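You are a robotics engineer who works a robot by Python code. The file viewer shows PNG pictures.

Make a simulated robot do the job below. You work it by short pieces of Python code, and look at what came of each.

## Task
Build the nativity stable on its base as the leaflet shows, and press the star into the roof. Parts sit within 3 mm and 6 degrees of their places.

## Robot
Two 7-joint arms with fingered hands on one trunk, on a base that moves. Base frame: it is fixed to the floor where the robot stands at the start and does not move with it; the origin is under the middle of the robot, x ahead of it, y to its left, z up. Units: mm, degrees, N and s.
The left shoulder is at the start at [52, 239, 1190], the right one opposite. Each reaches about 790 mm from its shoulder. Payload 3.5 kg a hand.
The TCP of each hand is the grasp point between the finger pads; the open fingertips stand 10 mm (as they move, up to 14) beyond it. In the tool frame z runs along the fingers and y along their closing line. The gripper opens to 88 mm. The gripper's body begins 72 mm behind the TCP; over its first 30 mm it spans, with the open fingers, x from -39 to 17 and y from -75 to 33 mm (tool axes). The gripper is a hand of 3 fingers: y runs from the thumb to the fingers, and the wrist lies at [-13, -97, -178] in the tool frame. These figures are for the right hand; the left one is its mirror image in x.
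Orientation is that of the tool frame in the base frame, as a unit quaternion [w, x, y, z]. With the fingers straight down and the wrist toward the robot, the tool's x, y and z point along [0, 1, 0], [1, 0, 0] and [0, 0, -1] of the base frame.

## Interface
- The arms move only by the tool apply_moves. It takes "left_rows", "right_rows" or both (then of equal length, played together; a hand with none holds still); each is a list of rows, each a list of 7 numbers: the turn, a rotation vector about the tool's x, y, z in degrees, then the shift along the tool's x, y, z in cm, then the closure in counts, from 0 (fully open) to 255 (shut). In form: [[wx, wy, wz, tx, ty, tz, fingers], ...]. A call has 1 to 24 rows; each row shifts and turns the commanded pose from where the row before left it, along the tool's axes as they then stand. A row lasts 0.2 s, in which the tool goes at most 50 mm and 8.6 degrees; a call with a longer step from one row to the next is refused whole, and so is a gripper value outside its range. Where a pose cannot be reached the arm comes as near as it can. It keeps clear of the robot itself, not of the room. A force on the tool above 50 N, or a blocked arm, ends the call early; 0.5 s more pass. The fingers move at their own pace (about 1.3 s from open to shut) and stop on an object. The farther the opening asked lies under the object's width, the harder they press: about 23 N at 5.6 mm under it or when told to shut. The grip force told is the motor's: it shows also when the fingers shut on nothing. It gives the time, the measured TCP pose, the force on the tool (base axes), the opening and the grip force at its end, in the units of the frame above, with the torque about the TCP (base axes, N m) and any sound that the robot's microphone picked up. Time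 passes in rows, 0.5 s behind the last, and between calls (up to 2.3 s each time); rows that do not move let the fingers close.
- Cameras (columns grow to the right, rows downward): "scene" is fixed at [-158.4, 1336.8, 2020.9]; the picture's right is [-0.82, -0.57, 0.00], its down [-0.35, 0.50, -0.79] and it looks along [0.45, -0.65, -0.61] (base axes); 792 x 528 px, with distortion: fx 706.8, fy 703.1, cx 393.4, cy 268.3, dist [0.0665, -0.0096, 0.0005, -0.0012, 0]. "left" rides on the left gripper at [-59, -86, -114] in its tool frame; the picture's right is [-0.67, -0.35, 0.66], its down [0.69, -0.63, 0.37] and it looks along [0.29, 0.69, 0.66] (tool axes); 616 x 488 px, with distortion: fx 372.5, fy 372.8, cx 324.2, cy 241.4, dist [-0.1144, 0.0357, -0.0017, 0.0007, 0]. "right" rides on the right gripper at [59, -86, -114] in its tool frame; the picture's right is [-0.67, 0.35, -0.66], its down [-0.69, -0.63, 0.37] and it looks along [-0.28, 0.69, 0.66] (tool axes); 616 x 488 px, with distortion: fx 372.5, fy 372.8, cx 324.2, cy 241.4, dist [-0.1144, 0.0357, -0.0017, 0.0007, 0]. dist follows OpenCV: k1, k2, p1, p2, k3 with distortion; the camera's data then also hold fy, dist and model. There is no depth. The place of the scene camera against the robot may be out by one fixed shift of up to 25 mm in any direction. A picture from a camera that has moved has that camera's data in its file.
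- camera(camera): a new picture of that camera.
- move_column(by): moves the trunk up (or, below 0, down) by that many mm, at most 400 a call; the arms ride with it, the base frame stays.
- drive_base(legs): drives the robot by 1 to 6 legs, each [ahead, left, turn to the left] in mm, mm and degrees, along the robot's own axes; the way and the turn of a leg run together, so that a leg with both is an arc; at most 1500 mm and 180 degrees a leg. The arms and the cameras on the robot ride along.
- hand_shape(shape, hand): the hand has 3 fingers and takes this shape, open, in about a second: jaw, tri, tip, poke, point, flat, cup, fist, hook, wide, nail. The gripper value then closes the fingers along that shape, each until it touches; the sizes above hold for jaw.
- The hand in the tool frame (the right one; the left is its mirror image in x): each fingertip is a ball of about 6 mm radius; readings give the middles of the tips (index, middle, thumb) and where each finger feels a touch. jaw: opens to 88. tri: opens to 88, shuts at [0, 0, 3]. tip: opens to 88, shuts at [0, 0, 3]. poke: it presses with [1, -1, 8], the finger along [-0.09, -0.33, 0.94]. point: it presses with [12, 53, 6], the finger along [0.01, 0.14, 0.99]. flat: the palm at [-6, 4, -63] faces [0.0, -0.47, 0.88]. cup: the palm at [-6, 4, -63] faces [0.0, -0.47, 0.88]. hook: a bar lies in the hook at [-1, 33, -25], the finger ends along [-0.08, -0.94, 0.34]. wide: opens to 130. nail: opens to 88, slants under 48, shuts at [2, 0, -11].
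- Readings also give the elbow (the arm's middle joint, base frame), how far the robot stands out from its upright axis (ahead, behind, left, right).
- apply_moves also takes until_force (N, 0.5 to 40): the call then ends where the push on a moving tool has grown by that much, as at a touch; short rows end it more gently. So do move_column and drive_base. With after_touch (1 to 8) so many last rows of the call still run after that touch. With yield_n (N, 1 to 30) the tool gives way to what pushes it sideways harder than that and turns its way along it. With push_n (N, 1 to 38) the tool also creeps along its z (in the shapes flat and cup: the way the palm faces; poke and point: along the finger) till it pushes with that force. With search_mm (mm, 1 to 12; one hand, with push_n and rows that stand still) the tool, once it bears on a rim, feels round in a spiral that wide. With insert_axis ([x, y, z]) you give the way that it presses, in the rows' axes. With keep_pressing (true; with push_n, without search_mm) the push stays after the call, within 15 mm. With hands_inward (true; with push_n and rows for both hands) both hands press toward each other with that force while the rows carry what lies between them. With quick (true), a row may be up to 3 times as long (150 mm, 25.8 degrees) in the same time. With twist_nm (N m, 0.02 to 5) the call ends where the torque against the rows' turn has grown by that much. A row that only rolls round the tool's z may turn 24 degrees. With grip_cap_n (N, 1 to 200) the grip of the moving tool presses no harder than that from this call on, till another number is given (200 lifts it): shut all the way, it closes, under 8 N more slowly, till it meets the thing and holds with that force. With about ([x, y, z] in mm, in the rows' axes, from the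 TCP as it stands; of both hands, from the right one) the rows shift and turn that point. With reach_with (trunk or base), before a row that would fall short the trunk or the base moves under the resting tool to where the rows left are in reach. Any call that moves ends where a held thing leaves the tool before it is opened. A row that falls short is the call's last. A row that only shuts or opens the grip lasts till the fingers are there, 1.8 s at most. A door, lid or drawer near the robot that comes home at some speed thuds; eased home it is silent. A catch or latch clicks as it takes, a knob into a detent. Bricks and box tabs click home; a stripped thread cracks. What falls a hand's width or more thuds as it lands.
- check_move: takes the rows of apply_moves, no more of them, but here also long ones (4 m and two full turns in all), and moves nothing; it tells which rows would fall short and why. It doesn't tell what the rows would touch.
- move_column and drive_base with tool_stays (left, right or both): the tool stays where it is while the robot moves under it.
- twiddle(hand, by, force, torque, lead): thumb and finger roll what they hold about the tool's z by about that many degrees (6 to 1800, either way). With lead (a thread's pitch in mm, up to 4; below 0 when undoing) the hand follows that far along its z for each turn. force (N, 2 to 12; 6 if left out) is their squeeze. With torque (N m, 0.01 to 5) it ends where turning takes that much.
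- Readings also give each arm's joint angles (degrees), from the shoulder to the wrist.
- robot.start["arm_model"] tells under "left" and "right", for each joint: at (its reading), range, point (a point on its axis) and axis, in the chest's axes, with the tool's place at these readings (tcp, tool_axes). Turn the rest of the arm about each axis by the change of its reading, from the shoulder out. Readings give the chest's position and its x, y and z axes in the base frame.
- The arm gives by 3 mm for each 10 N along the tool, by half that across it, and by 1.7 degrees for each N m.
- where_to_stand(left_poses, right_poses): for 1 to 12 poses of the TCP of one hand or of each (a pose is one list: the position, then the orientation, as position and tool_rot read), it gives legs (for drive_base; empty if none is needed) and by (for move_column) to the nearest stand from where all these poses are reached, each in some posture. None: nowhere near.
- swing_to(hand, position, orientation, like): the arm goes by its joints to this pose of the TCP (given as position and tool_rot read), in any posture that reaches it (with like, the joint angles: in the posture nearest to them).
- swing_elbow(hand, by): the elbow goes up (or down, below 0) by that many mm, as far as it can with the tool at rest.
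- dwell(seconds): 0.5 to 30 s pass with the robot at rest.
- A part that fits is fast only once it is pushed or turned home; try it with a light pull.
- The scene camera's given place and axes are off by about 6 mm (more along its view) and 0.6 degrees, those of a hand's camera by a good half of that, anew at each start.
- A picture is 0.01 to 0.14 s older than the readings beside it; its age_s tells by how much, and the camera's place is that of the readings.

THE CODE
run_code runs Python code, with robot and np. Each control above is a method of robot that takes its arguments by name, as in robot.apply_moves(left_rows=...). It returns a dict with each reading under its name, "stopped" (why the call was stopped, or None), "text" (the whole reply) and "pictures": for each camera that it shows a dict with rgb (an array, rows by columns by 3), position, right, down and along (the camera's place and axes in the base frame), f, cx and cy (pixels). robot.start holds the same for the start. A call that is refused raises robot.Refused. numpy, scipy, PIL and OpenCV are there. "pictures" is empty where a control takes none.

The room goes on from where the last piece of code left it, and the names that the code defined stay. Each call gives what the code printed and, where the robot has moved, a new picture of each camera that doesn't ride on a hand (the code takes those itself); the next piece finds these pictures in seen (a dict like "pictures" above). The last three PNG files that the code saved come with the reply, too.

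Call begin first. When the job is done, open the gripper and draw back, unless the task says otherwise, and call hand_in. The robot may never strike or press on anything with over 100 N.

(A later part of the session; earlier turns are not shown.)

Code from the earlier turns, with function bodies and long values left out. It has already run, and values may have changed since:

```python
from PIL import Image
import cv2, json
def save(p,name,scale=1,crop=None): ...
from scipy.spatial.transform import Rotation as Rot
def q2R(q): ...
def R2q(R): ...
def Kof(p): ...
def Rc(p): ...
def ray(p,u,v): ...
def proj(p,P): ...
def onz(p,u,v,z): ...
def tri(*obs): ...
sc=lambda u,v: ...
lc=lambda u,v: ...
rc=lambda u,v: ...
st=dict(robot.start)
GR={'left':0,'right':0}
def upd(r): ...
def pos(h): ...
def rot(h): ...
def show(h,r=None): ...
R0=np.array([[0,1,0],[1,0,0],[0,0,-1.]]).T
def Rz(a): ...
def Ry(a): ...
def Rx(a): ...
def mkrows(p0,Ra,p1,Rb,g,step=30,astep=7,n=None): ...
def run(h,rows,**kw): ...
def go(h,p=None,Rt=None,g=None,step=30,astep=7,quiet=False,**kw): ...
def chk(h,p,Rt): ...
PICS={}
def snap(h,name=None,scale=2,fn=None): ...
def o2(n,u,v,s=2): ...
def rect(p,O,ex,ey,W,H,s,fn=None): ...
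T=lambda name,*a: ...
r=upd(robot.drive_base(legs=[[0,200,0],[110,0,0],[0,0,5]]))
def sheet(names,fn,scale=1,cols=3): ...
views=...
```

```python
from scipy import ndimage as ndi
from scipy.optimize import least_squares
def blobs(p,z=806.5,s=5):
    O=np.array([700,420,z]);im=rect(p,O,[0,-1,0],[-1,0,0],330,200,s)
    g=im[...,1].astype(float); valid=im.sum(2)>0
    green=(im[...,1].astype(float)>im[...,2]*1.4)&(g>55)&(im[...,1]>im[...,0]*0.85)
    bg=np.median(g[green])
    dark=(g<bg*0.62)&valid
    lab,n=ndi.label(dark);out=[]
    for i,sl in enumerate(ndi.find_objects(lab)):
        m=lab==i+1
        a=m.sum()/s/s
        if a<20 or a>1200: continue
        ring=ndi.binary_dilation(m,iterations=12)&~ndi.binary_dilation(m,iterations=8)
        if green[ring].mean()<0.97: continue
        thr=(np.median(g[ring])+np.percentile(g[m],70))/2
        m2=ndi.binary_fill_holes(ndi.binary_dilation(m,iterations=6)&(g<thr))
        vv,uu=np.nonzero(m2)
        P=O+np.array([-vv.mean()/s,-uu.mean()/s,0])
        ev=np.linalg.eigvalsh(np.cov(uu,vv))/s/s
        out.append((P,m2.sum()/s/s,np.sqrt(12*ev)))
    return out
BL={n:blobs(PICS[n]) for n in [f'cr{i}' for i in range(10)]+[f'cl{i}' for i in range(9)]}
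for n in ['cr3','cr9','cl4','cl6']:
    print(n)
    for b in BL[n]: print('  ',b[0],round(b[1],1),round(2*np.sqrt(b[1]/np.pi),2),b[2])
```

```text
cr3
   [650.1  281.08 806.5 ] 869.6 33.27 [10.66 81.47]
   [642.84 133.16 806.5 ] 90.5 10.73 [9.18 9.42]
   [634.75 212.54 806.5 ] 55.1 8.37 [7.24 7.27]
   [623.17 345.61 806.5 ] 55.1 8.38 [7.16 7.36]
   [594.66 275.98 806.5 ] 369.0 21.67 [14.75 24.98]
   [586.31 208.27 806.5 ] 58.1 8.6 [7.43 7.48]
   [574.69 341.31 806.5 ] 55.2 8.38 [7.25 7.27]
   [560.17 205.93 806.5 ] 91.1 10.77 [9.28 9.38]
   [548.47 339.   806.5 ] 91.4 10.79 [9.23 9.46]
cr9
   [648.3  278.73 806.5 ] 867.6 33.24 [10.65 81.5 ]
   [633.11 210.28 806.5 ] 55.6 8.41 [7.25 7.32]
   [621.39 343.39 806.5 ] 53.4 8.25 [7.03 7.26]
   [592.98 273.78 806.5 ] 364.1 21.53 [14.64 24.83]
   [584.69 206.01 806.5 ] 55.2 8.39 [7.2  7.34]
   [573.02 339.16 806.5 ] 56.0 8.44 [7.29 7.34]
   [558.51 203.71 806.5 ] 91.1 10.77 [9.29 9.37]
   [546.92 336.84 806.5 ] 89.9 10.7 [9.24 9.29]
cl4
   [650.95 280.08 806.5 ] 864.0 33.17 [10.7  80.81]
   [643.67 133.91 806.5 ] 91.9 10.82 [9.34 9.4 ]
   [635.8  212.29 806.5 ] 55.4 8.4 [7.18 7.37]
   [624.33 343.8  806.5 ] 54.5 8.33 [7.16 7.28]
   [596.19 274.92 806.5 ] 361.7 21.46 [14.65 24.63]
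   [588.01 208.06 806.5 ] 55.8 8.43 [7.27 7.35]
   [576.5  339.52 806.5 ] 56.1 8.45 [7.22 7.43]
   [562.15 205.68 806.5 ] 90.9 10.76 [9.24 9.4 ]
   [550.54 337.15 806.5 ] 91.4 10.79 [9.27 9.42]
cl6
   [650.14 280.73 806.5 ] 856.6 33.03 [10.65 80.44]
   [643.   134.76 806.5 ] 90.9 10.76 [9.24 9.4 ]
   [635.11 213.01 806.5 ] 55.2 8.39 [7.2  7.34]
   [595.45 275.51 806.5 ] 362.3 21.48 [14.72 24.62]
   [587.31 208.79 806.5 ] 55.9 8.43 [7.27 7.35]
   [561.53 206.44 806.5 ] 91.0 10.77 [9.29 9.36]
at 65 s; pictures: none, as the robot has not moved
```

```python
H0=dict(slot=[650,280],palm=[643,134],fRb=[635,212],fLb=[623,344],mang=[595,275],fRf=[587,208],fLf=[575,340],pR=[561,206],pL=[549,338])
HN=list(H0)
OBS=[]
for n,bl in BL.items():
    for P,a,_ in bl:
        d=[np.linalg.norm(P[:2]-H0[k]) for k in HN];j=int(np.argmin(d))
        if d[j]<6:
            exp={'slot':865,'mang':364,'palm':91,'pR':91,'pL':91}.get(HN[j],55.5)
            if abs(a/exp-1)<0.09: OBS.append((n,j,proj(PICS[n],P)[0]))
print(len(OBS))
def corr(p,c):
    q=dict(p);Rm=Rc(p);q['position']=np.array(p['position'])+Rm@c[:3]
    Rn=Rm@Rot.from_rotvec(np.radians(c[3:6])).as_matrix();q['right'],q['down'],q['along']=Rn.T;return q
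def res(x,sel=None):
    cs={'r':x[:6],'l':x[6:12]};Hs=x[12:12+27].reshape(-1,3);out=[]
    cache={n:corr(PICS[n],cs[n[1]]) for n in BL}
    for n,j,uv in OBS: out+=list(proj(cache[n],Hs[j])[0]-uv)
    out+=list(x[:3]/3*.3)+list(x[3:6]/.4*.3)+list(x[6:9]/3*.3)+list(x[9:12]/.4*.3)
    return np.array(out)
x0=np.r_[np.zeros(12),np.array([H0[k]+[806.5] for k in HN]).ravel()]
s=least_squares(res,x0);x=s.x
print('rms',np.sqrt(np.mean(res(x0)**2)),np.sqrt(np.mean(s.fun**2)))
print(x[:6],x[6:12]);print(np.sqrt(np.diag(np.linalg.inv(s.jac.T@s.jac)))[:15]*0.5)
for k,h in zip(HN,x[12:].reshape(-1,3)): print(k,h)
rr=s.fun[:2*len(OBS)].reshape(-1,2)
for n in BL:
    m=[i for i,o in enumerate(OBS) if o[0]==n];print(n,len(m),rr[m].mean(0),rr[m].std(0))
for n in ['cr0','cr3','cr7','cl0','cl4']:
    p=PICS[n];print(n,p['tR'].T@(p['position']-p['tp']),(p['tR'].T@Rc(p)).ravel().round(4).tolist())
```

```text
131
rms 1.780227551439197 0.8727841170842788
[-3.43  5.92  0.9   0.9   0.63  0.27] [ 0.58  0.74 -1.86 -0.04  0.16  0.07]
[0.38 0.38 0.23 0.07 0.07 0.05 0.45 0.51 0.29 0.09 0.09 0.06 0.27 0.12 0.48]
slot [650.24 279.26 804.55]
palm [642.73 132.04 804.97]
fRb [634.92 210.73 804.44]
fLb [623.37 343.79 804.19]
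mang [594.95 274.12 803.81]
fRf [586.88 206.41 803.33]
fLf [574.88 339.36 804.11]
pR [560.72 204.13 803.84]
pL [548.64 336.99 803.84]
cr0 8 [-0.07  0.12] [0.2  0.26]
cr1 7 [0.71 0.59] [0.19 0.27]
cr2 7 [-1.58  0.26] [0.22 0.17]
cr3 9 [ 0.85 -0.21] [0.79 0.59]
cr4 6 [-0.56  0.97] [0.3 0.3]
cr5 8 [ 0.05 -0.52] [0.18 0.18]
cr6 6 [ 2.2  -0.43] [0.19 0.28]
cr7 6 [-0.9  -0.27] [0.34 0.21]
cr8 7 [-1.9  0.1] [0.4  0.54]
cr9 8 [ 1.01 -0.39] [0.15 0.15]
cl0 6 [0.24 0.21] [0.15 0.13]
cl1 6 [-1.67 -0.2 ] [0.27 0.06]
cl2 8 [0.96 1.04] [0.35 0.48]
cl3 7 [ 0.44 -1.05] [0.45 0.08]
cl4 9 [0.03 0.02] [0.35 0.11]
cl5 5 [0.06 0.28] [0.23 0.24]
cl6 6 [ 0.03 -1.79] [0.2  0.15]
cl7 4 [0.19 0.71] [0.11 0.56]
cl8 8 [-0.45  0.55] [0.25 0.36]
cr0 [  58.72  -86.05 -113.54] [-0.6691, -0.6857, -0.2867, 0.3494, -0.6306, 0.693, -0.656, 0.3635, 0.6615]
cr3 [  57.86  -85.89 -113.61] [-0.6711, -0.6842, -0.2855, 0.3475, -0.6305, 0.6941, -0.6549, 0.3666, 0.6609]
cr7 [  59.12  -85.89 -113.55] [-0.6682, -0.6864, -0.2868, 0.348, -0.6292, 0.695, -0.6575, 0.3646, 0.6593]
cl0 [ -59.77  -87.11 -115.33] [-0.6701, 0.6847, 0.2866, -0.3474, -0.6306, 0.694, 0.6559, 0.3655, 0.6605]
cl4 [ -60.4   -86.98 -113.49] [-0.6686, 0.6859, 0.2873, -0.347, -0.6295, 0.6952, 0.6577, 0.3651, 0.6589]
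at 65 s; pictures: none, as the robot has not moved
```

```python
# nominal mounts (tool frame)
def meanmount(names):
    t=np.mean([PICS[n]['tR'].T@(PICS[n]['position']-PICS[n]['tp']) for n in names],0)
    Rm=Rot.from_matrix([PICS[n]['tR'].T@Rc(PICS[n]) for n in names]).mean().as_matrix()
    ts=np.std([PICS[n]['tR'].T@(PICS[n]['position']-PICS[n]['tp']) for n in names],0)
    rs=np.std([np.degrees(Rot.from_matrix(Rm.T@PICS[n]['tR'].T@Rc(PICS[n])).as_rotvec()) for n in names],0)
    print(t,ts,rs);return t,Rm
MT={'r':meanmount([f'cr{i}' for i in range(10)]),'l':meanmount([f'cl{i}' for i in range(9)])}
VN=list(BL)
def res2(x):
    cs={'r':x[:6],'l':x[6:12]};Hs=x[12:39].reshape(-1,3);nu=x[39:].reshape(-1,6);out=[]
    for i,n in enumerate(VN):
        p=corr(PICS[n],cs[n[1]]+nu[i]);m=[o for o in OBS if o[0]==n]
        out+=list(((proj(p,Hs[[o[1] for o in m]])-np.array([o[2] for o in m]))/0.15).ravel())
    out+=list(x[:3]/2.5)+list(x[3:6]/.3)+list(x[6:9]/2.5)+list(x[9:12]/.3)
    out+=list((nu/np.array([.4,.4,.4,.08,.08,.08])).ravel())
    return np.array(out)
s=least_squares(res2,np.r_[x,np.zeros(6*len(VN))]);x2=s.x
print('rms px',np.sqrt(np.mean(s.fun[:2*len(OBS)]**2))*.15,'nuis',x2[39:].reshape(-1,6).std(0))
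print(x2[:6],x2[6:12]);print(np.sqrt(np.diag(np.linalg.inv(s.jac.T@s.jac)))[:15])
for k,h in zip(HN,x2[12:39].reshape(-1,3)): print(k,h)
from PIL import ImageDraw
def circ(d,uv,r,col): d.ellipse([uv[0]-r,uv[1]-r,uv[0]+r,uv[1]+r],outline=col)
ims=[]
for n,h,c in [('cr5','right',x2[:6]),('cl4','left',x2[6:12])]:
    p=PICS[n];tips=p['tp']+np.array(robot.start[h+'_fingertips'])@p['tR'].T
    im=Image.fromarray(p['rgb']).resize((616*5,488*5),Image.BICUBIC);d=ImageDraw.Draw(im)
    for q,col in((p,'red'),(corr(p,c),'cyan')):
        for t in tips:
            uv=(proj(q,t)[0]+.5)*5;circ(d,uv,6*372/np.linalg.norm(t-q['position'])*5,col)
    for t in (tips[0],tips[2]):
        uv=(proj(p,t)[0]+.5)*5;ims.append(np.array(im.crop((int(uv[0]-250),int(uv[1]-250),int(uv[0]+250),int(uv[1]+250)))))
sheet(ims,'a.png',1,2)
```

```text
[  58.98  -85.61 -113.44] [0.45 0.9  0.68] [0.06 0.07 0.09]
[ -60.05  -85.83 -113.85] [0.46 1.03 1.2 ] [0.06 0.07 0.08]
rms px 0.04523039941334819 nuis [0.41 0.32 0.53 0.05 0.06 0.04]
[-1.07  2.05  2.27  0.09  0.12  0.08] [ 1.04  1.02 -1.12  0.06  0.14  0.04]
[0.5  0.47 0.58 0.1  0.09 0.1  0.54 0.49 0.58 0.1  0.09 0.11 0.37 0.32 0.85]
slot [650.13 279.01 804.65]
palm [642.77 131.48 804.6 ]
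fRb [634.88 210.66 804.56]
fLb [623.23 343.28 804.81]
mang [594.92 273.97 804.57]
fRf [586.71 206.4  804.26]
fLf [575.01 339.05 804.74]
pR [560.6  204.08 804.19]
pL [548.95 336.77 804.59]
at 65 s; pictures: a.png
```

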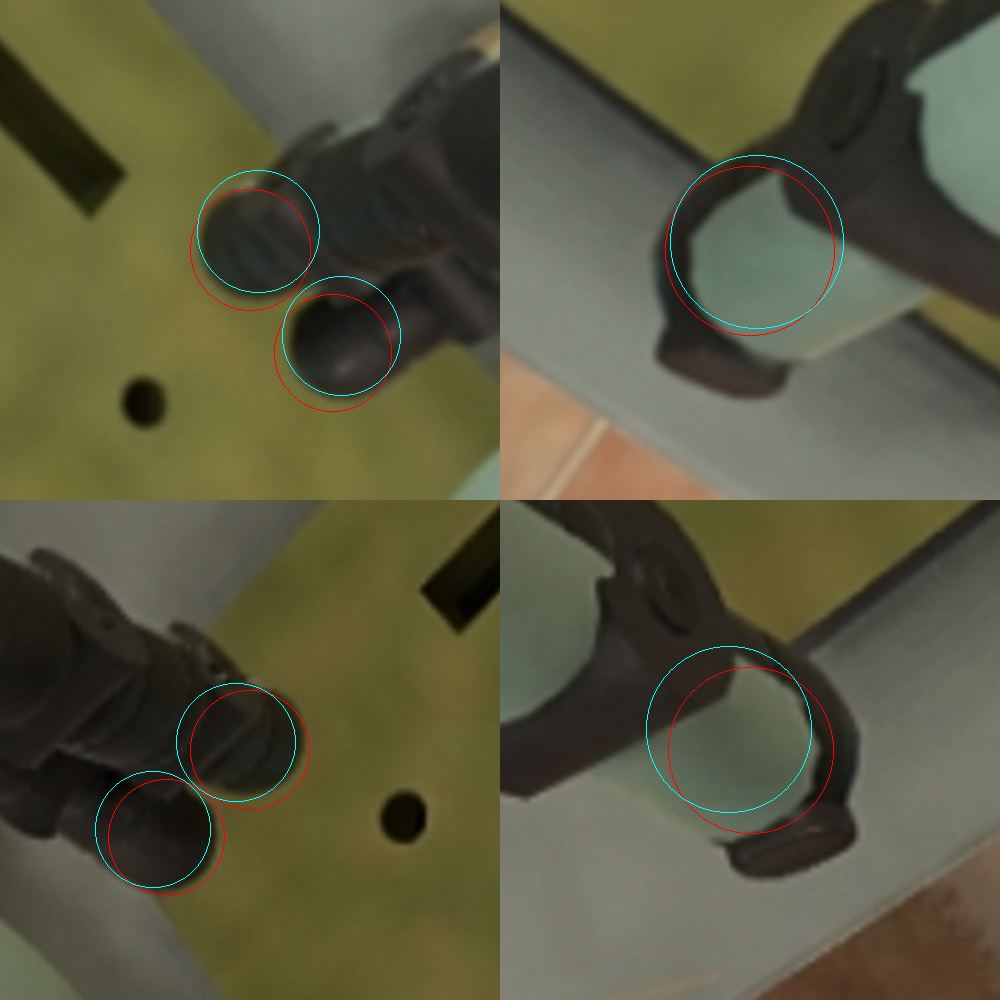

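```python
nu=x2[39:].reshape(-1,6)
CAL={'right':x2[:6].copy(),'left':x2[6:12].copy()}
for hh,h in (('r','right'),('l','left')):
    D=[];E=[]
    for i,n in enumerate(VN):
        if n[1]!=hh: continue
        p=PICS[n];q=corr(p,nu[i]);t,Rm=MT[hh]
        Rt=Rc(q)@Rm.T; tp=q['position']-Rt@t
        Rt0=Rc(p)@Rm.T; tp0=p['position']-Rt0@t
        print(n,'true-toolreading',tp-p['tp'],np.degrees(Rot.from_matrix(Rt@p['tR'].T).as_rotvec()),' true-camreading',tp-tp0)
for k in range(4):
    upd(robot.dwell(seconds=0.5));p=snap('left');print(pos('left'),st['left_tool_rot'],p['position'],p['along'])
```

```text
cr0 true-toolreading [-0.34 -0.33  0.92] [-0.04 -0.    0.02]  true-camreading [0.23 0.1  0.88]
cr1 true-toolreading [-0.38 -0.43 -0.55] [0.12 0.05 0.  ]  true-camreading [-0.34 -0.51  0.13]
cr2 true-toolreading [0.28 1.17 0.34] [-0.07  0.17  0.12]  true-camreading [-0.83 -0.03 -0.64]
cr3 true-toolreading [ 0.01 -1.5  -0.26] [ 0.05 -0.1  -0.09]  true-camreading [ 0.68 -0.69 -0.38]
cr4 true-toolreading [0.54 0.2  0.38] [-0.05  0.12 -0.03]  true-camreading [-0.68 -0.39 -0.69]
cr5 true-toolreading [-0.29  0.4  -0.23] [ 0.06 -0.17 -0.03]  true-camreading [0.14 0.28 0.67]
cr6 true-toolreading [ 0.37 -0.27 -0.41] [-0.07 -0.05 -0.01]  true-camreading [ 0.61 -0.77  0.36]
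cr7 true-toolreading [-0.19  0.33  0.47] [-0.04 -0.08 -0.01]  true-camreading [-0.09  0.47  0.16]
cr8 true-toolreading [-0.53  0.31 -0.92] [ 0.06  0.07 -0.13]  true-camreading [-0.86  0.25 -0.49]
cr9 true-toolreading [-0.29 -0.78  0.46] [-0.06 -0.2   0.11]  true-camreading [ 0.57  0.65 -0.08]
cl0 true-toolreading [-1.54  0.33  0.89] [0.04 0.1  0.09]  true-camreading [-0.01 -0.06 -0.56]
cl1 true-toolreading [ 0.49  0.2  -0.35] [-0.06 -0.06  0.05]  true-camreading [0.32 0.57 0.75]
cl2 true-toolreading [ 1.43 -0.4  -0.47] [-0.06 -0.   -0.1 ]  true-camreading [-0.72  0.57  0.42]
cl3 true-toolreading [-0.32 -0.77  0.2 ] [-0.02 -0.03 -0.09]  true-camreading [ 0.66 -0.29 -0.28]
cl4 true-toolreading [-1.16 -0.06  0.43] [ 0.15 -0.03  0.01]  true-camreading [-0.03  0.01  0.17]
cl5 true-toolreading [ 0.05 -0.47  0.15] [-0.07  0.02  0.05]  true-camreading [-0.58  0.06  0.43]
cl6 true-toolreading [ 0.4  -0.49 -1.16] [ 0.07 -0.08 -0.08]  true-camreading [ 0.28 -0.48  0.77]
cl7 true-toolreading [-0.31 -1.02  0.49] [ 0.    0.1  -0.03]  true-camreading [ 0.21  0.32 -1.07]
cl8 true-toolreading [ 1.24 -0.31  0.07] [0.01 0.02 0.05]  true-camreading [ 0.47  0.04 -0.58]
[639.1 298.9 979.7] [0.0, 0.967, 0.255, -0.001] [ 545.6  343.6 1094.4] [ 0.59 -0.46 -0.66]
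[639.1 298.9 979.7] [0.0, 0.967, 0.255, -0.001] [ 545.6  343.6 1094.4] [ 0.59 -0.46 -0.66]
[639.1 298.9 979.7] [0.0, 0.967, 0.255, -0.001] [ 545.6  343.6 1094.4] [ 0.59 -0.46 -0.66]
[639.1 298.9 979.7] [0.0, 0.967, 0.255, -0.001] [ 545.6  343.6 1094.4] [ 0.59 -0.46 -0.66]
at 67 s; pictures: scene
```

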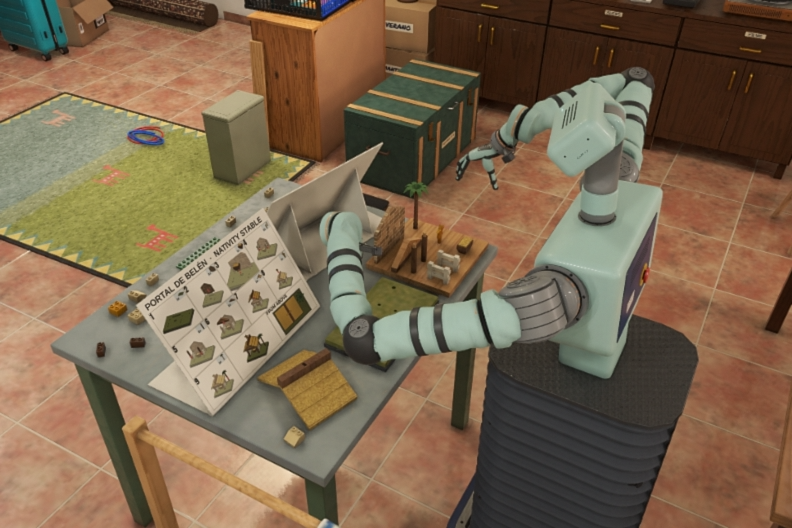

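```python
HW={k:h.copy() for k,h in zip(HN,x2[12:39].reshape(-1,3))}
ZB=np.mean([h[2] for h in HW.values()])
YAWB=np.degrees(np.arctan2(-(sum(HW[k][0] for k in('fLb','fLf','pL'))-sum(HW[k][0] for k in('fRb','fRf','pR'))),sum(HW[k][1] for k in('fLb','fLf','pL'))-sum(HW[k][1] for k in('fRb','fRf','pR'))))
OB=(HW['pL']+HW['pR'])/2;OB[2]=ZB;RB=Rz(YAWB)
print(YAWB,OB)
HL={k:RB.T@(h-OB) for k,h in HW.items()}
for k in HL: HL[k][2]=0;print(k,HL[k])
MOUNT={}
for hh,h in (('r','right'),('l','left')):
    t,Rm=MT[hh];c=CAL[h]
    MOUNT[h]=dict(t0=t,R0=Rm,t=t+Rm@c[:3],R=Rm@Rot.from_rotvec(np.radians(c[3:])).as_matrix())
def setcam(p,tp,tR):
    m=MOUNT[p['hand']];p['tp']=tp;p['tR']=tR;p['position']=tp+tR@m['t'];p['right'],p['down'],p['along']=(tR@m['R']).T
def snap(h,name=None,scale=2,fn=None,sv=True):
    p=dict(robot.camera(camera=h)['pictures'][h])
    if h!='scene':
        m=MOUNT[h];Rt=Rc(p)@m['R0'].T;tp=p['position']-Rt@m['t0']
        if np.linalg.norm(tp-pos(h))<4:
            tp=(tp+pos(h))/2;Rt=Rot.from_matrix([Rt,rot(h)]).mean().as_matrix()
        else: print('reading differs',tp,pos(h))
        p['hand']=h;setcam(p,tp,Rt)
    if name:
        PICS[name]=p
        if sv: save(p,fn or name+'.png',scale)
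    return p
go('left',[600,200,1000],Rz(-50)@R0)
snap('left','t0')
go('left',[560,380,1080],Rz(0)@R0)
go('right',[640,-90,1020],Rz(5)@R0)
snap('right','t1')
go('right',[540,-130,960],Rz(5)@R0)
snap('right','t2');
```

```text
5.02617854720645 [554.77 270.43 804.55]
slot [95.75  0.19  0.  ]
palm [  75.48 -146.12    0.  ]
fRb [ 74.56 -66.56   0.  ]
fLb [74.57 66.58  0.  ]
mang [40.3   0.01  0.  ]
fRf [ 26.21 -66.58   0.  ]
fLf [26.17 66.59  0.  ]
pR [ -0.01 -66.6    0.  ]
pL [ 0.01 66.6   0.  ]
t68.0 left pos [ 600.1  199.  1000.2] q [0.0, 0.94, 0.341, -0.001] F [1.3, 0.2, -0.3] T [0.0, 0.03, 0.0] open 87.7 grip 0.0 stop None
    {"left joints allow a turn about the tool's z of": [110.0, -120.0]}
t70.1 left pos [ 558.2  382.1 1079.2] q [0.003, 0.704, 0.71, 0.0] F [0.2, 0.4, -0.2] T [0.03, -0.02, 0.0] open 87.7 grip 0.0 stop None
    {"left joints allow a turn about the tool's z of": [120.0, -100.0]}
t71.7 right pos [ 638.6  -91.3 1020.7] q [-0.003, 0.674, 0.738, 0.001] F [0.6, 0.0, -0.5] T [-0.01, 0.0, -0.01] open 87.8 grip 0.1 stop None
    {"right joints allow a turn about the tool's z of": [100.0, -110.0]}
t73.3 right pos [ 541.3 -129.   959.4] q [0.002, 0.679, 0.734, 0.0] F [-0.3, 0.3, 1.0] T [0.05, -0.02, -0.02] open 87.8 grip 0.0 stop None
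    {"right joints allow a turn about the tool's z of": [60.0, -10.0]}
at 73 s; pictures: scene, t0.png, t1.png, t2.png
```

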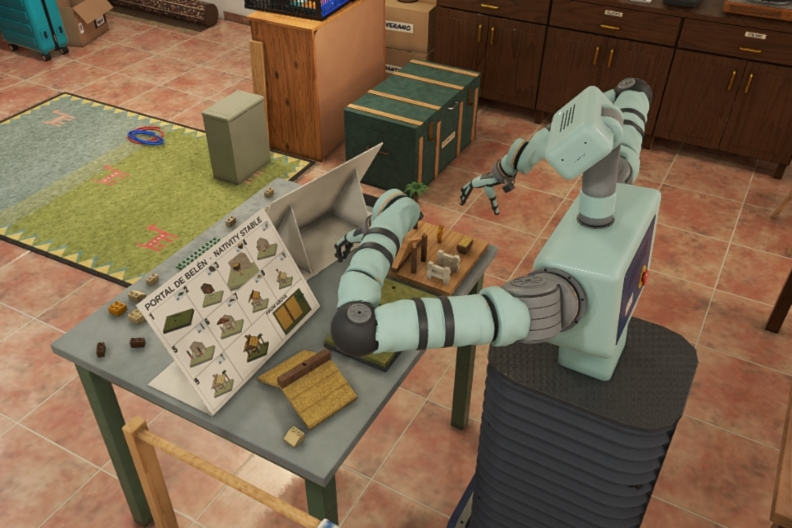

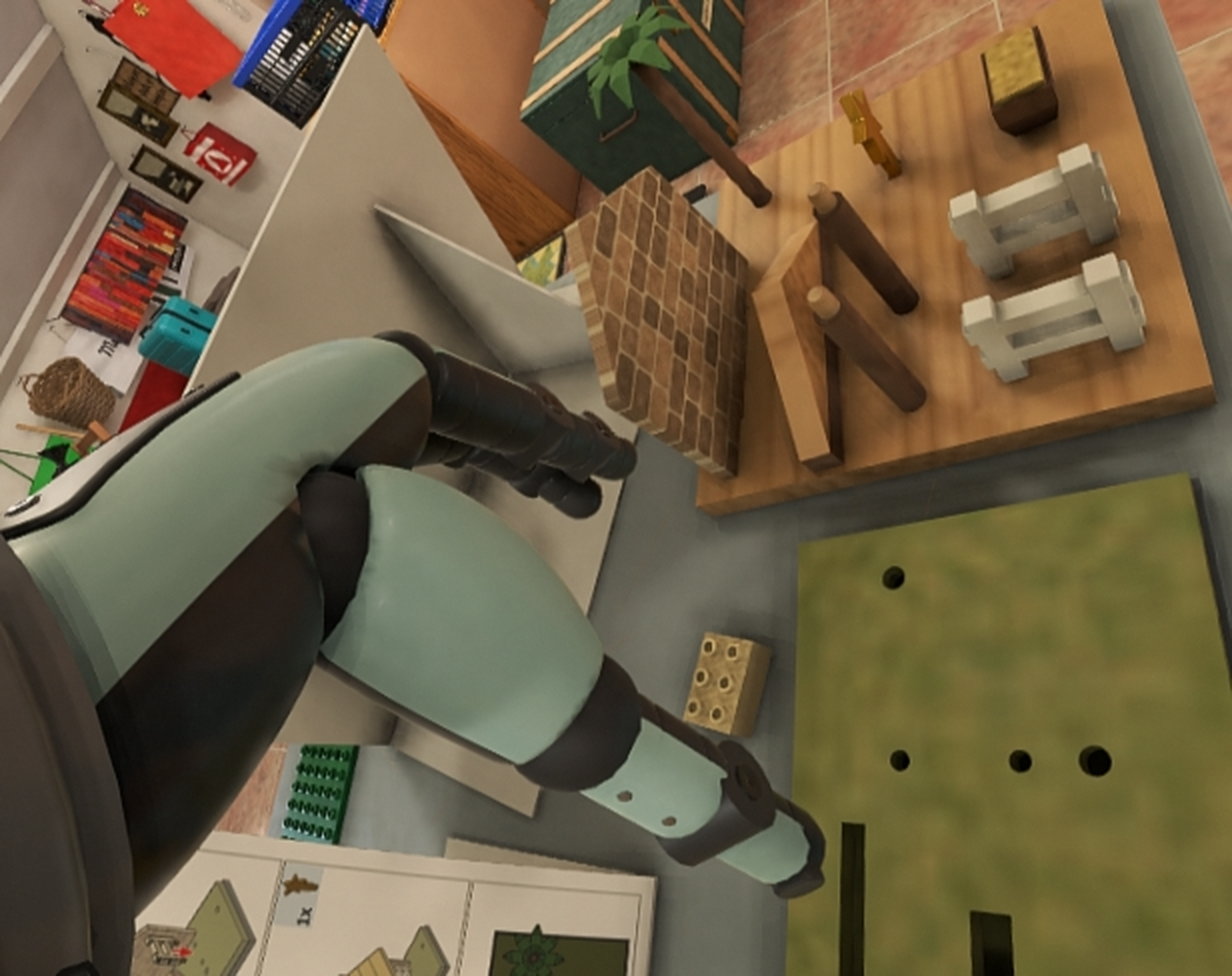

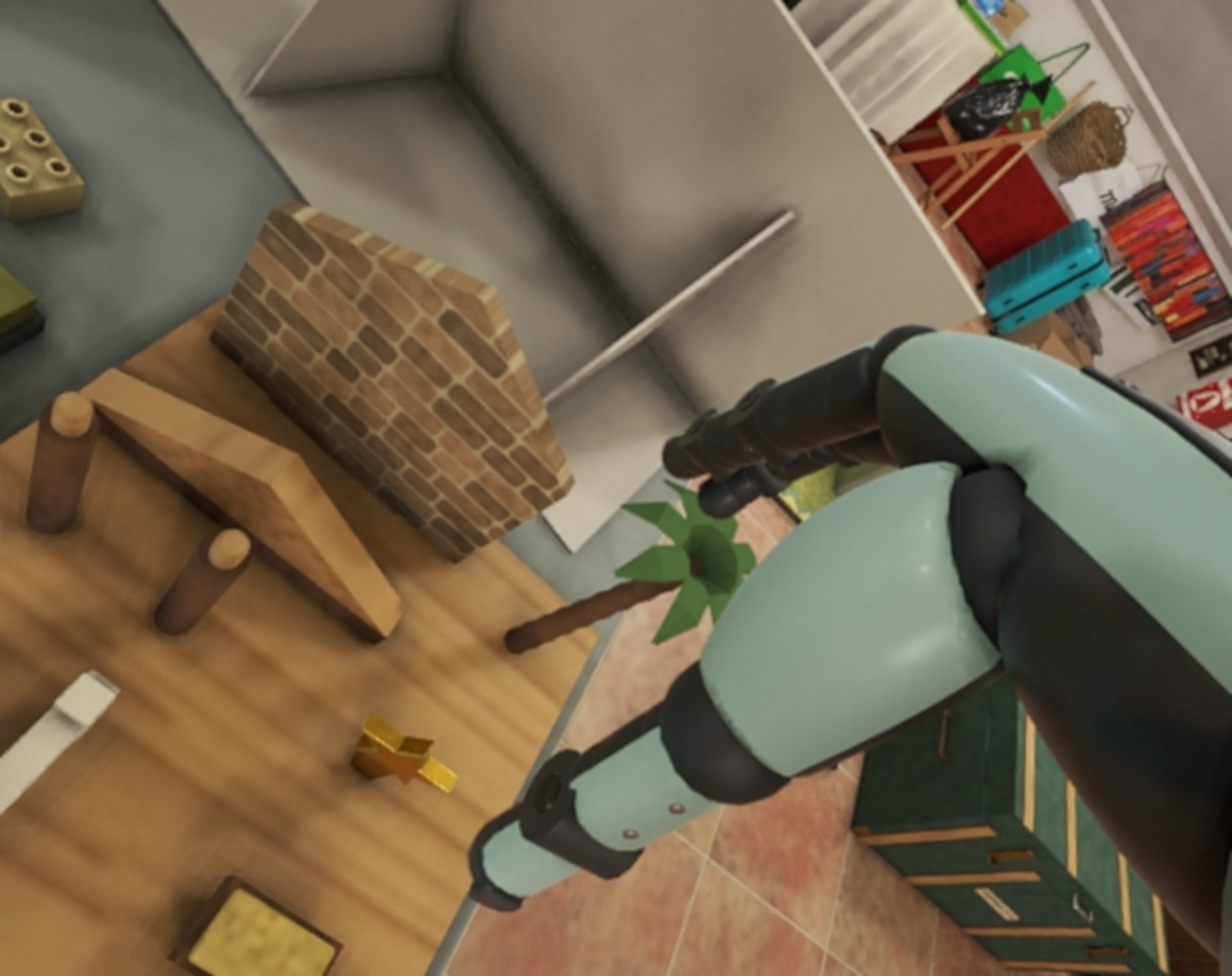

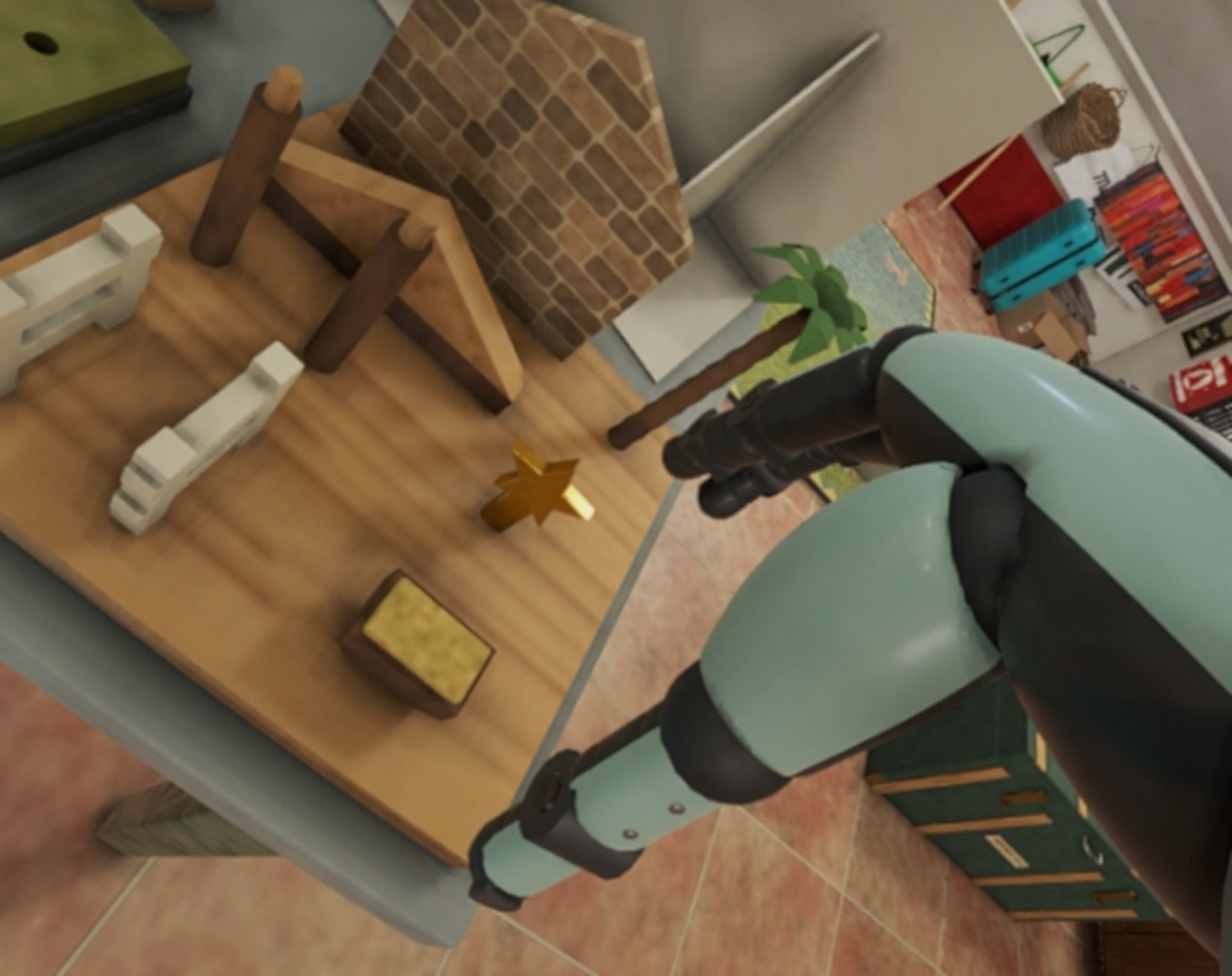

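```python
def loc(P): return (np.array(P)-OB)@RB
def wld(P): return OB+np.array(P,float)@RB.T
def T(name,*a):
    X,e=tri(*[o2(*x) for x in a]);print(f'{name:18s} W',X,' L',loc(X),' e',e);return X
T('post1 top',('t0',819,296),('t1',73,409),('t2',287,78))
T('post2 top',('t0',818,190),('t1',232,546),('t2',421,222))
T('wall apex front',('t0',577,224),('t1',485,303),('t2',638,44))
T('wall apex back',('t0',565,230),('t1',497,287))
T('wall l sh front',('t0',619,410),('t1',272,210))
T('wall l sh back',('t0',604,403),('t1',288,200))
T('wall r sh front',('t0',651,167),('t1',564,497),('t2',687,262))
T('wall l bot front',('t0',738,475),('t1',210,338),('t2',340,131))
T('wall r bot front',('t0',749,263),('t1',457,563),('t2',563,360))
T('gable apex front',('t0',771,286),('t1',270,482),('t2',432,222))
T('gable apex back',('t0',753,293),('t1',296,453),('t2',447,200))
T('gable r bot f',('t1',377,645),('t2',497,414))
T('gable l top b',('t0',805,461),('t1',113,369),('t2',291,139))
T('star top f',('t1',421,758),('t2',572,464))
T('palm base',('t0',761,198),('t1',515,641),('t2',619,438))
T('fence2 far',('t0',962,207),('t1',89,698),('t2',277,362))
T('fence2 near',('t0',1074,161),('t2',163,455))
T('fence1 far',('t0',979,311),('t2',129,225))
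T('manger straw c',('t0',1012,62),('t2',427,640))
T('tray c',('t0',1214,386),('cl8',1157,138)) 
```

```text
post1 top          W [638.45  37.31 894.92]  L [  62.93 -239.55   90.37]  e [0.38 0.52 0.72]
post2 top          W [643.26 -22.3  894.67]  L [  62.5  -299.35   90.12]  e [0.2  0.11 0.19]
wall apex front    W [750.05 -14.01 943.63]  L [ 169.61 -300.45  139.07]  e [0.85 1.18 1.66]
wall apex back     W [757.93 -12.35 944.07]  L [ 177.6  -299.49  139.52]  e [0.26 0.26]
wall l sh front    W [745.53  68.21 894.64]  L [ 172.3  -218.15   90.09]  e [0.74 0.74]
wall l sh back     W [749.72  66.6  901.07]  L [ 176.34 -220.12   96.51]  e [1. 1.]
wall r sh front    W [756.18 -92.27 898.19]  L [ 168.85 -378.95   93.64]  e [0.69 0.98 0.68]
wall l bot front   W [741.56  65.48 802.31]  L [ 168.12 -220.52   -2.24]  e [0.99 0.76 1.2 ]
wall r bot front   W [757.11 -91.78 800.15]  L [ 169.83 -378.54   -4.4 ]  e [1.64 0.08 1.69]
gable apex front   W [689.04 -10.71 856.94]  L [ 109.12 -291.82   52.39]  e [2.4  2.94 1.78]
gable apex back    W [700.73  -7.81 860.44]  L [ 121.02 -289.96   55.89]  e [0.26 0.72 0.8 ]
gable r bot f      W [693.77 -89.13 804.16]  L [ 106.96 -370.35   -0.39]  e [0.03 0.03]
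gable l top b      W [694.59  66.76 813.45]  L [ 121.44 -215.13    8.9 ]  e [4.44 4.63 8.28]
star top f         W [ 645.58 -118.87  869.34]  L [  56.35 -395.75   64.79]  e [0.08 0.08]
palm base          W [ 749.12 -142.06  802.61]  L [ 157.46 -427.93   -1.94]  e [0.8  1.4  1.09]
fence2 far         W [594.5  -26.37 850.3 ]  L [  13.57 -299.14   45.75]  e [0.22 0.51 0.38]
fence2 near        W [546.26 -30.66 849.78]  L [ -34.86 -299.18   45.23]  e [0.21 0.21]
fence1 far         W [588.11  33.25 851.1 ]  L [  12.43 -239.18   46.55]  e [0.44 0.44]
manger straw c     W [ 572.78 -127.41  832.77]  L [ -16.92 -397.89   28.22]  e [0.47 0.47]
tray c             W [513.06  58.16 798.44]  L [ -60.15 -207.8    -6.11]  e [1.05 1.05]
at 73 s; pictures: none, as the robot has not moved
```

```python
RD=RB@R0
def lpos(h): return loc(pos(h))
def lrot(h,R=None):
    R=rot(h) if R is None else R
    return np.degrees(Rot.from_matrix(RB.T@R@R0.T).as_rotvec())
def show(h,r=None):
    s=f"t{st['clock']} {h} L {lpos(h)} rot {lrot(h)} F {(np.array(st[h+'_ft_force'])@RB).round(1)} T {(np.array(st[h+'_ft_torque'])@RB).round(2)} open {st[h+'_opening']} grip {st[h+'_grip_force']} stop {st['stopped']}"
    print(s)
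    if r is not None:
        ex={k:v for k,v in r.items() if k not in robot.start and k!='pictures' and 'allow a turn' not in k}
        if ex: print('   ',ex)
def gl(h,P,RR=None,fine=0,**kw):
    Rt=RD if RR is None else RB@RR@R0
    r=go(h,wld(P),Rt,quiet=bool(fine),**kw)
    for i in range(fine):
        if r['stopped']: break
        r=go(h,wld(P),Rt,quiet=True)
    if fine: show(h,r)
    return r
def grip(h,g,n=1,**kw):
    GR[h]=g;r=run(h,[[0,0,0,0,0,0,g]]*n,**kw);show(h,r);print('    tips',st[h+'_fingertips']);return r
print(st['right_joint angles'],st['right_elbow'])
gl('right',[60,-310,220])
chk('right',wld([173.5,-299,112]),RD)
gl('right',[173.5,-299,190],g=100,fine=1)
print(st['right_joint angles'],st['right_elbow'],st['right_fingertips'])
snap('right','w0')
gl('left',[60,20,200],Rz(-50))
snap('left','w1');
```

```text
[90.0, 106.4, -108.1, 133.5, 57.4, -46.5, 83.1] [254.3, -314.0, 1278.7]
t74.9 right L [  59.51 -307.52  217.85] rot [-0.23  0.25 -0.08] F [-0.1  0.  -0.6] T [-0.01 -0.02  0.03] open 87.8 grip 0.1 stop None
every row is in reach
right fingertips at the last pose, as now bent (base frame): [[802.0, -4.0, 916.0], [804.0, -18.0, 915.0], [704.0, -18.0, 916.0]]
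t76.8 right L [ 172.83 -299.72  190.75] rot [ 0.16 -0.01  0.08] F [0.3 0.5 1.1] T [-0.02 -0.01  0.01] open 54.8 grip 0.0 stop None
[100.6, 65.8, -103.6, 88.5, 87.8, -50.0, 69.4] [436.8, -197.1, 1270.2] [[4.7, 32.8, 2.7], [-9.2, 34.3, 3.0], [-0.2, -32.8, 3.3]]
t78.8 left L [ 61.15  19.29 197.25] rot [  0.16  -0.17 -50.1 ] F [ 0.9  0.7 -0.8] T [0. 0. 0.] open 87.7 grip 0.0 stop None
at 79 s; pictures: scene, w0.png, w1.png
```

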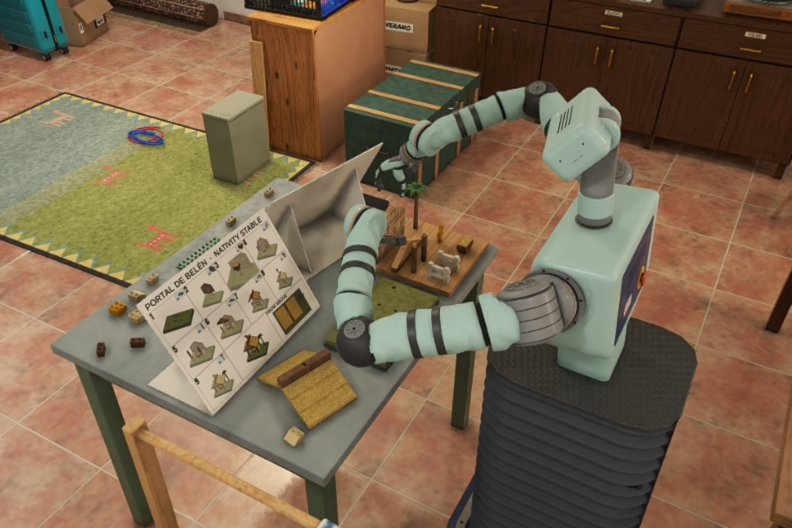

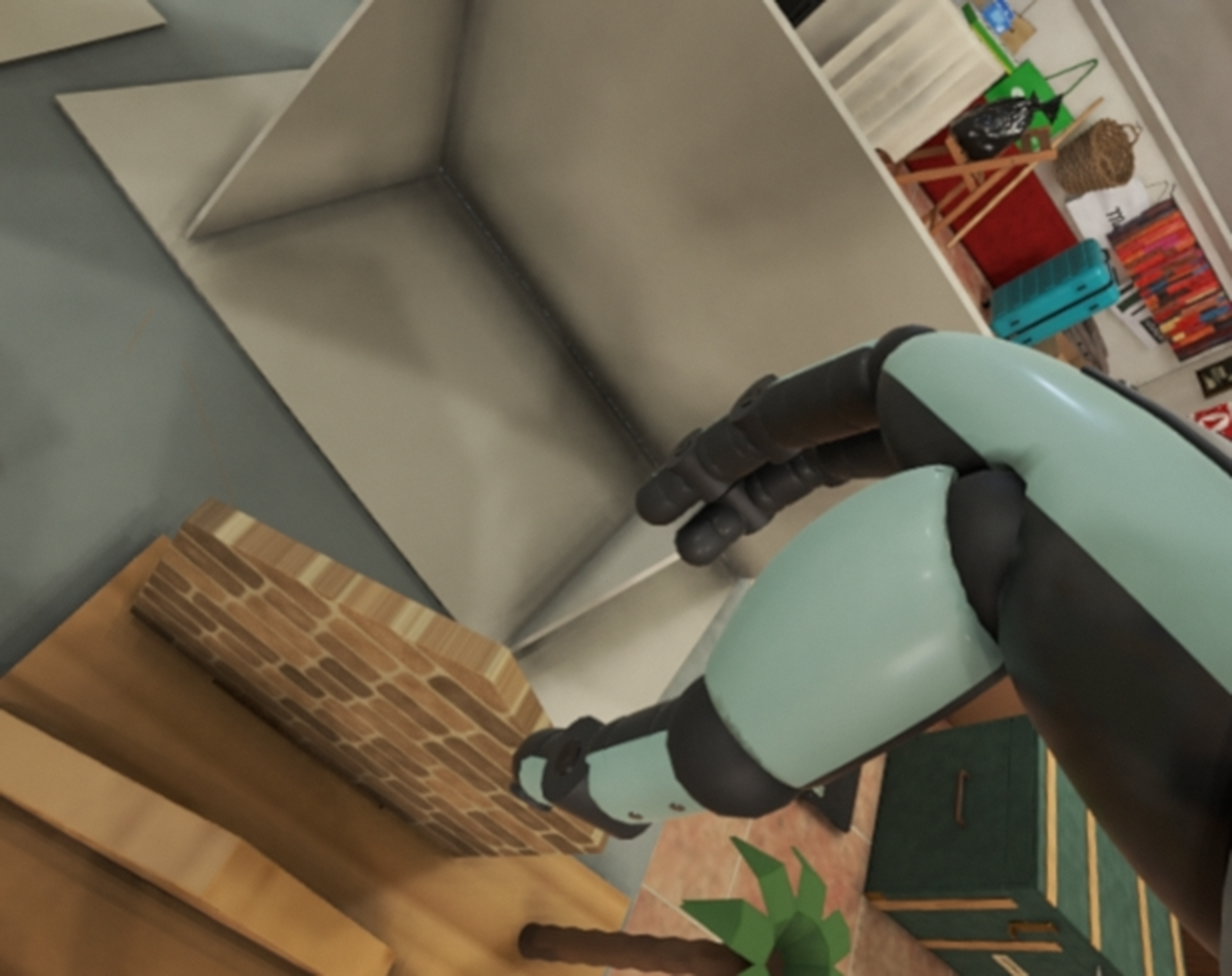

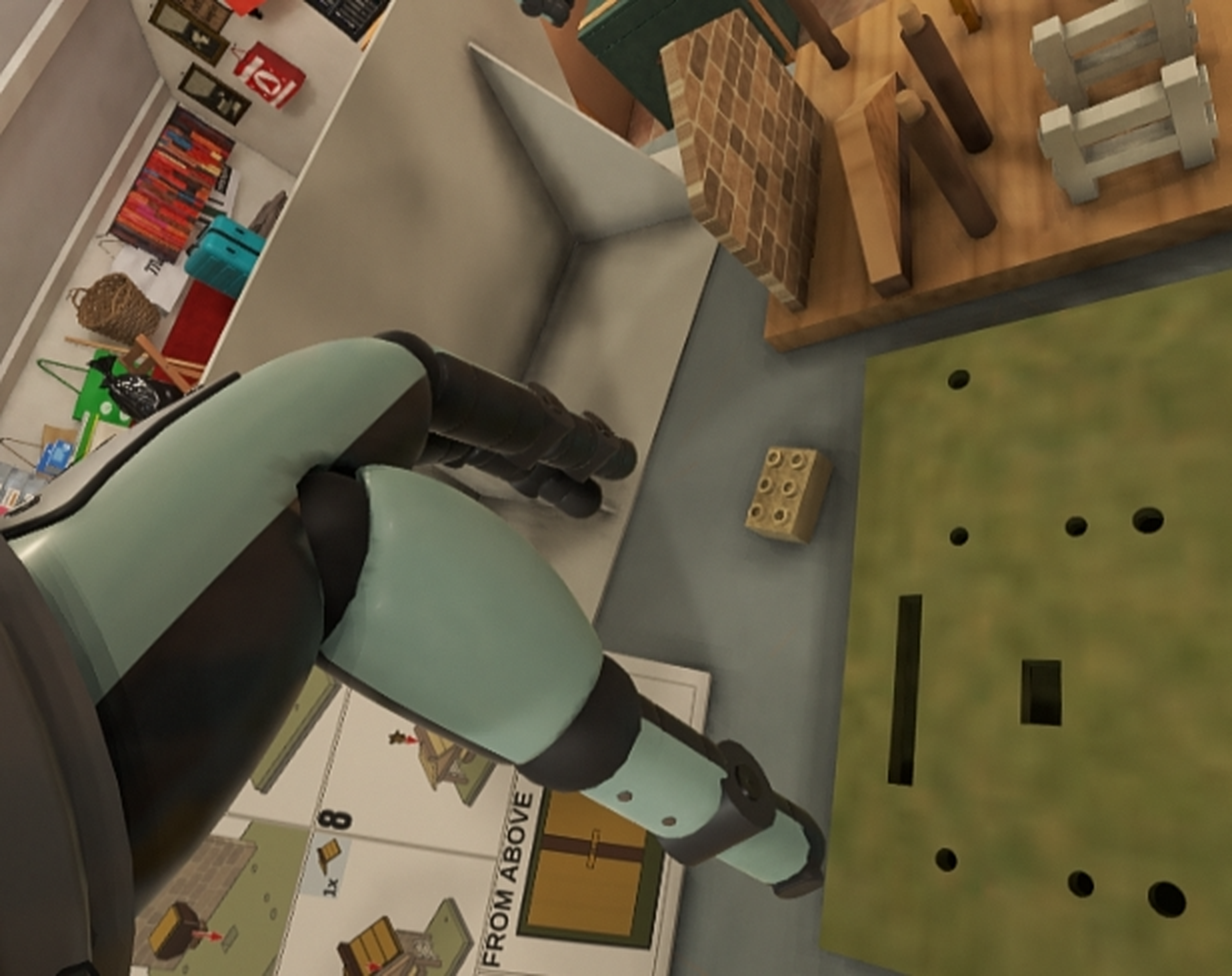

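```python
def prism(poly,x0,x1):
    # polygon in (y,z), extruded along x -> list of segments
    S=[];n=len(poly)
    for i in range(n):
        a,b=poly[i],poly[(i+1)%n]
        S+=[([x0,*a],[x0,*b]),([x1,*a],[x1,*b]),([x0,*a],[x1,*a])]
    return np.array(S,float)
def box(x0,x1,y0,y1,z0,z1): return prism([(y0,z0),(y1,z0),(y1,z1),(y0,z1)],x0,x1)
def ring(c,r,n=24):
    a=np.linspace(0,2*np.pi,n+1);P=np.c_[c[0]+r*np.cos(a),c[1]+r*np.sin(a),np.full(n+1,c[2])];return np.stack([P[:-1],P[1:]],1)
def place(S,t,RR=np.eye(3)): return S@RR.T+np.array(t,float)
def overlay(p,segs,size=700,center=None,half=None,cols=('cyan','red','lime','yellow','magenta'),gain=1.0):
    # segs: list of local-frame segment arrays
    if isinstance(p,str): p=PICS[p]
    if isinstance(segs,np.ndarray): segs=[segs]
    if center is None:
        uv=proj(p,wld(segs[0].reshape(-1,3)));lo,hi=uv.min(0),uv.max(0);c=(lo+hi)/2;half=half or max(hi-lo)/2*1.15+8
    else: c=proj(p,wld(center))[0] if len(center)==3 else np.array(center,float)
    s=size/(2*half);x0,y0=c-half
    M=np.array([[s,0,-x0*s],[0,s,-y0*s]])
    rgb=p['rgb'] if gain==1 else (255*(p['rgb']/255.)**(1/gain)).astype('u1')
    im=cv2.warpAffine(rgb,M,(size,size),flags=cv2.INTER_CUBIC)
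    cc=dict(cyan=(0,255,255),red=(255,40,40),lime=(0,255,0),yellow=(255,255,0),magenta=(255,0,255))
    for S,col in zip(segs,cols):
        for a,b in S:
            n=max(2,int(np.linalg.norm(b-a)/8)+1);P=a+np.linspace(0,1,n)[:,None]*(b-a)
            uv=(proj(p,wld(P))-[x0,y0])*s
            cv2.polylines(im,[np.round(uv*16).astype(np.int32)],False,cc[col],1,cv2.LINE_AA,4)
    cv2.putText(im,f'x0={x0:.1f} y0={y0:.1f} s={s:.3f}',(5,15),cv2.FONT_HERSHEY_SIMPLEX,.5,(255,255,255),1,cv2.LINE_AA)
    return im
WALL=prism([(-79.5,0),(-40,0),(-40,-13),(40,-13),(40,0),(79.5,0),(79.5,96.5),(0,142),(-79.5,96.5)],-4.8,4.8)
S=place(WALL,[173.5,-299.4,-2.5])
sheet([overlay(n,S) for n in ['w0','w1','t0','t1']],'a.png',1,2)
```

```text
at 79 s; pictures: a.png
```

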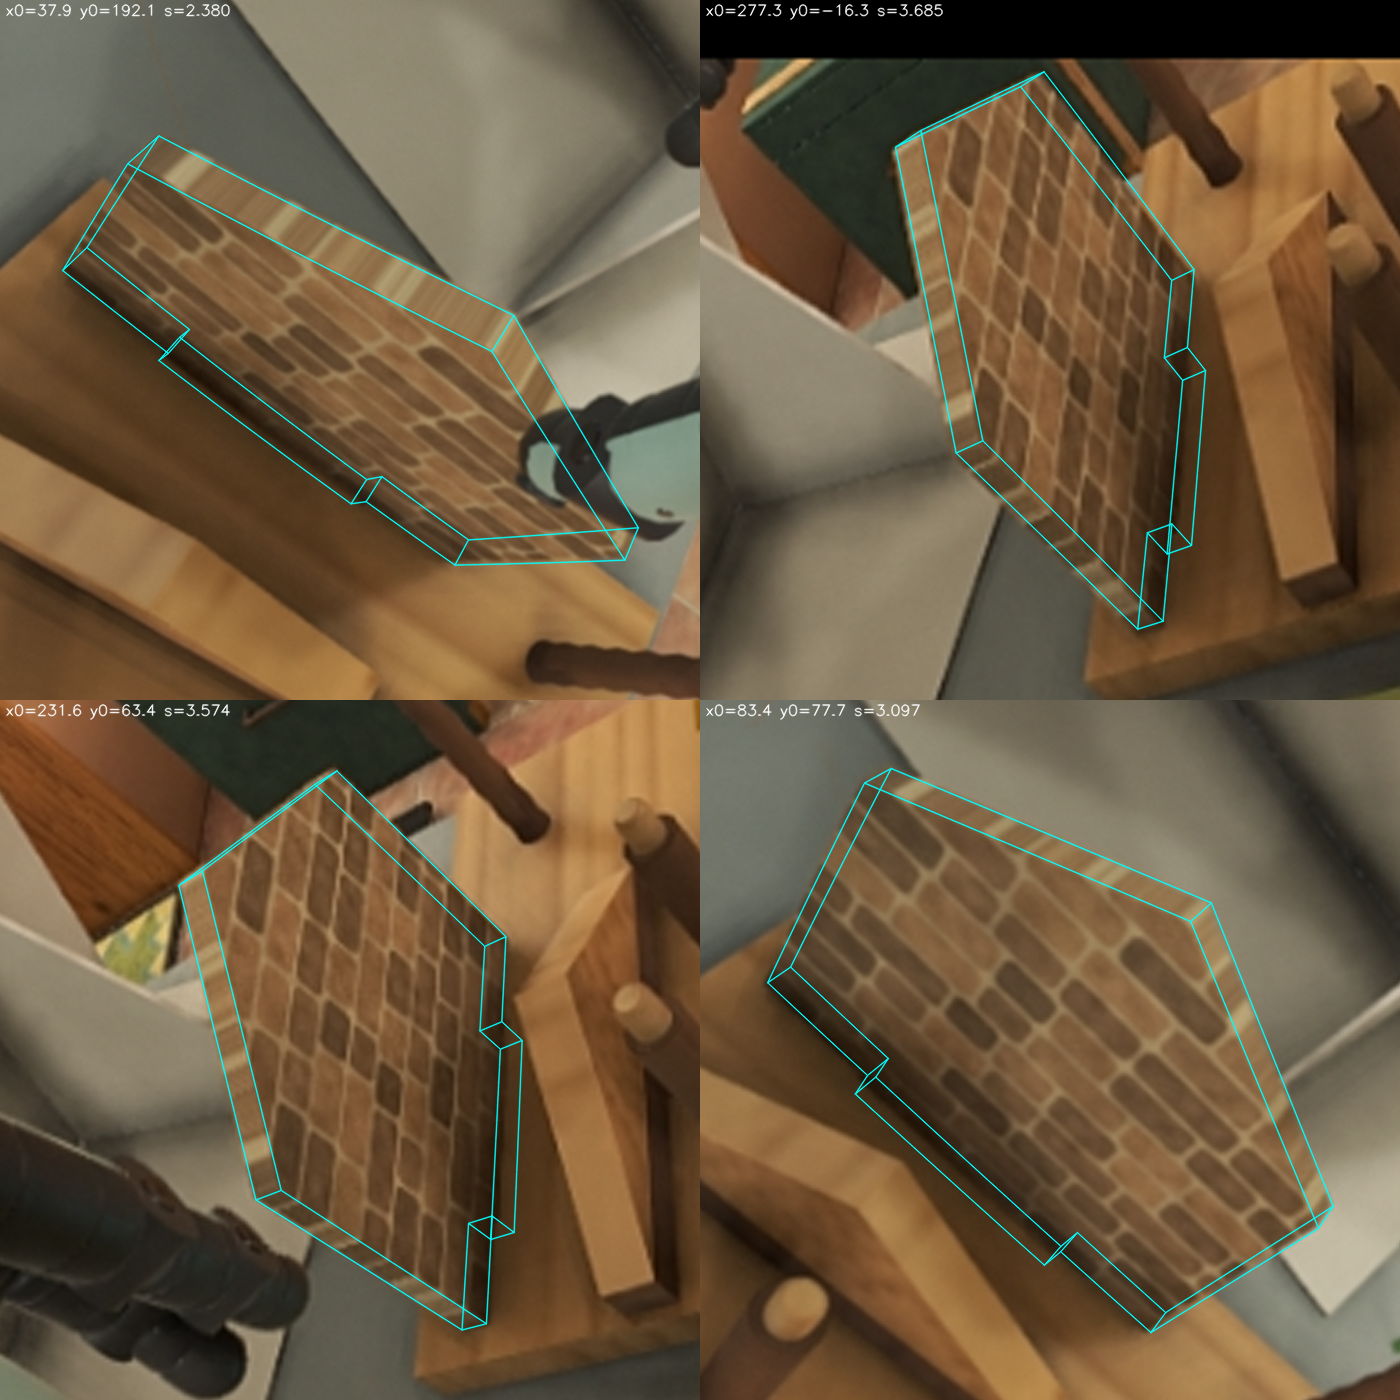

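```python
gl('right',[173.8,-298.5,150],g=140)
gl('right',[173.8,-298.5,112],until_force=4)
gl('right',[173.8,-298.5,112])
print(st['right_fingertips'])
grip('right',205)
snap('right','w2')
```

```text
t79.6 right L [ 173.56 -298.28  148.75] rot [ 0.16 -0.01  0.08] F [-0.3  0.8 -0.5] T [0.03 0.02 0.  ] open 39.5 grip 0.0 stop None
t81.4 right L [ 174.41 -298.96  111.75] rot [-0.17 -0.15  0.08] F [-0.5 -0.2  0. ] T [ 0.03 -0.01 -0.04] open 38.9 grip 0.0 stop None
t81.8 right L [ 173.97 -298.21  113.65] rot [-0.34 -0.31  0.08] F [0.7 0.4 0. ] T [ 0.01 -0.04  0.03] open 38.9 grip 0.1 stop None
[[5.0, 24.6, 2.7], [-8.9, 26.1, 2.7], [0.2, -26.2, 1.9]]
t83.3 right L [ 174.16 -298.33  113.45] rot [-0.34 -0.31  0.08] F [-0.3 -0.1  0.4] T [-0.   -0.03 -0.02] open 15.4 grip 8.3 stop None
    {'left_mean force': [0.09, -0.05, 0.12], 'right_mean force': [0.23, -0.12, 0.05], 'right_touch': [[4.7, 6.5, 1.6], [-9.0, 6.7, 1.5], [1.2, -3.1, 0.1]]}
    tips [[4.7, 10.2, 1.6], [-9.0, 10.5, 1.6], [0.9, -7.8, 0.2]]
at 83 s; pictures: scene, w2.png
```

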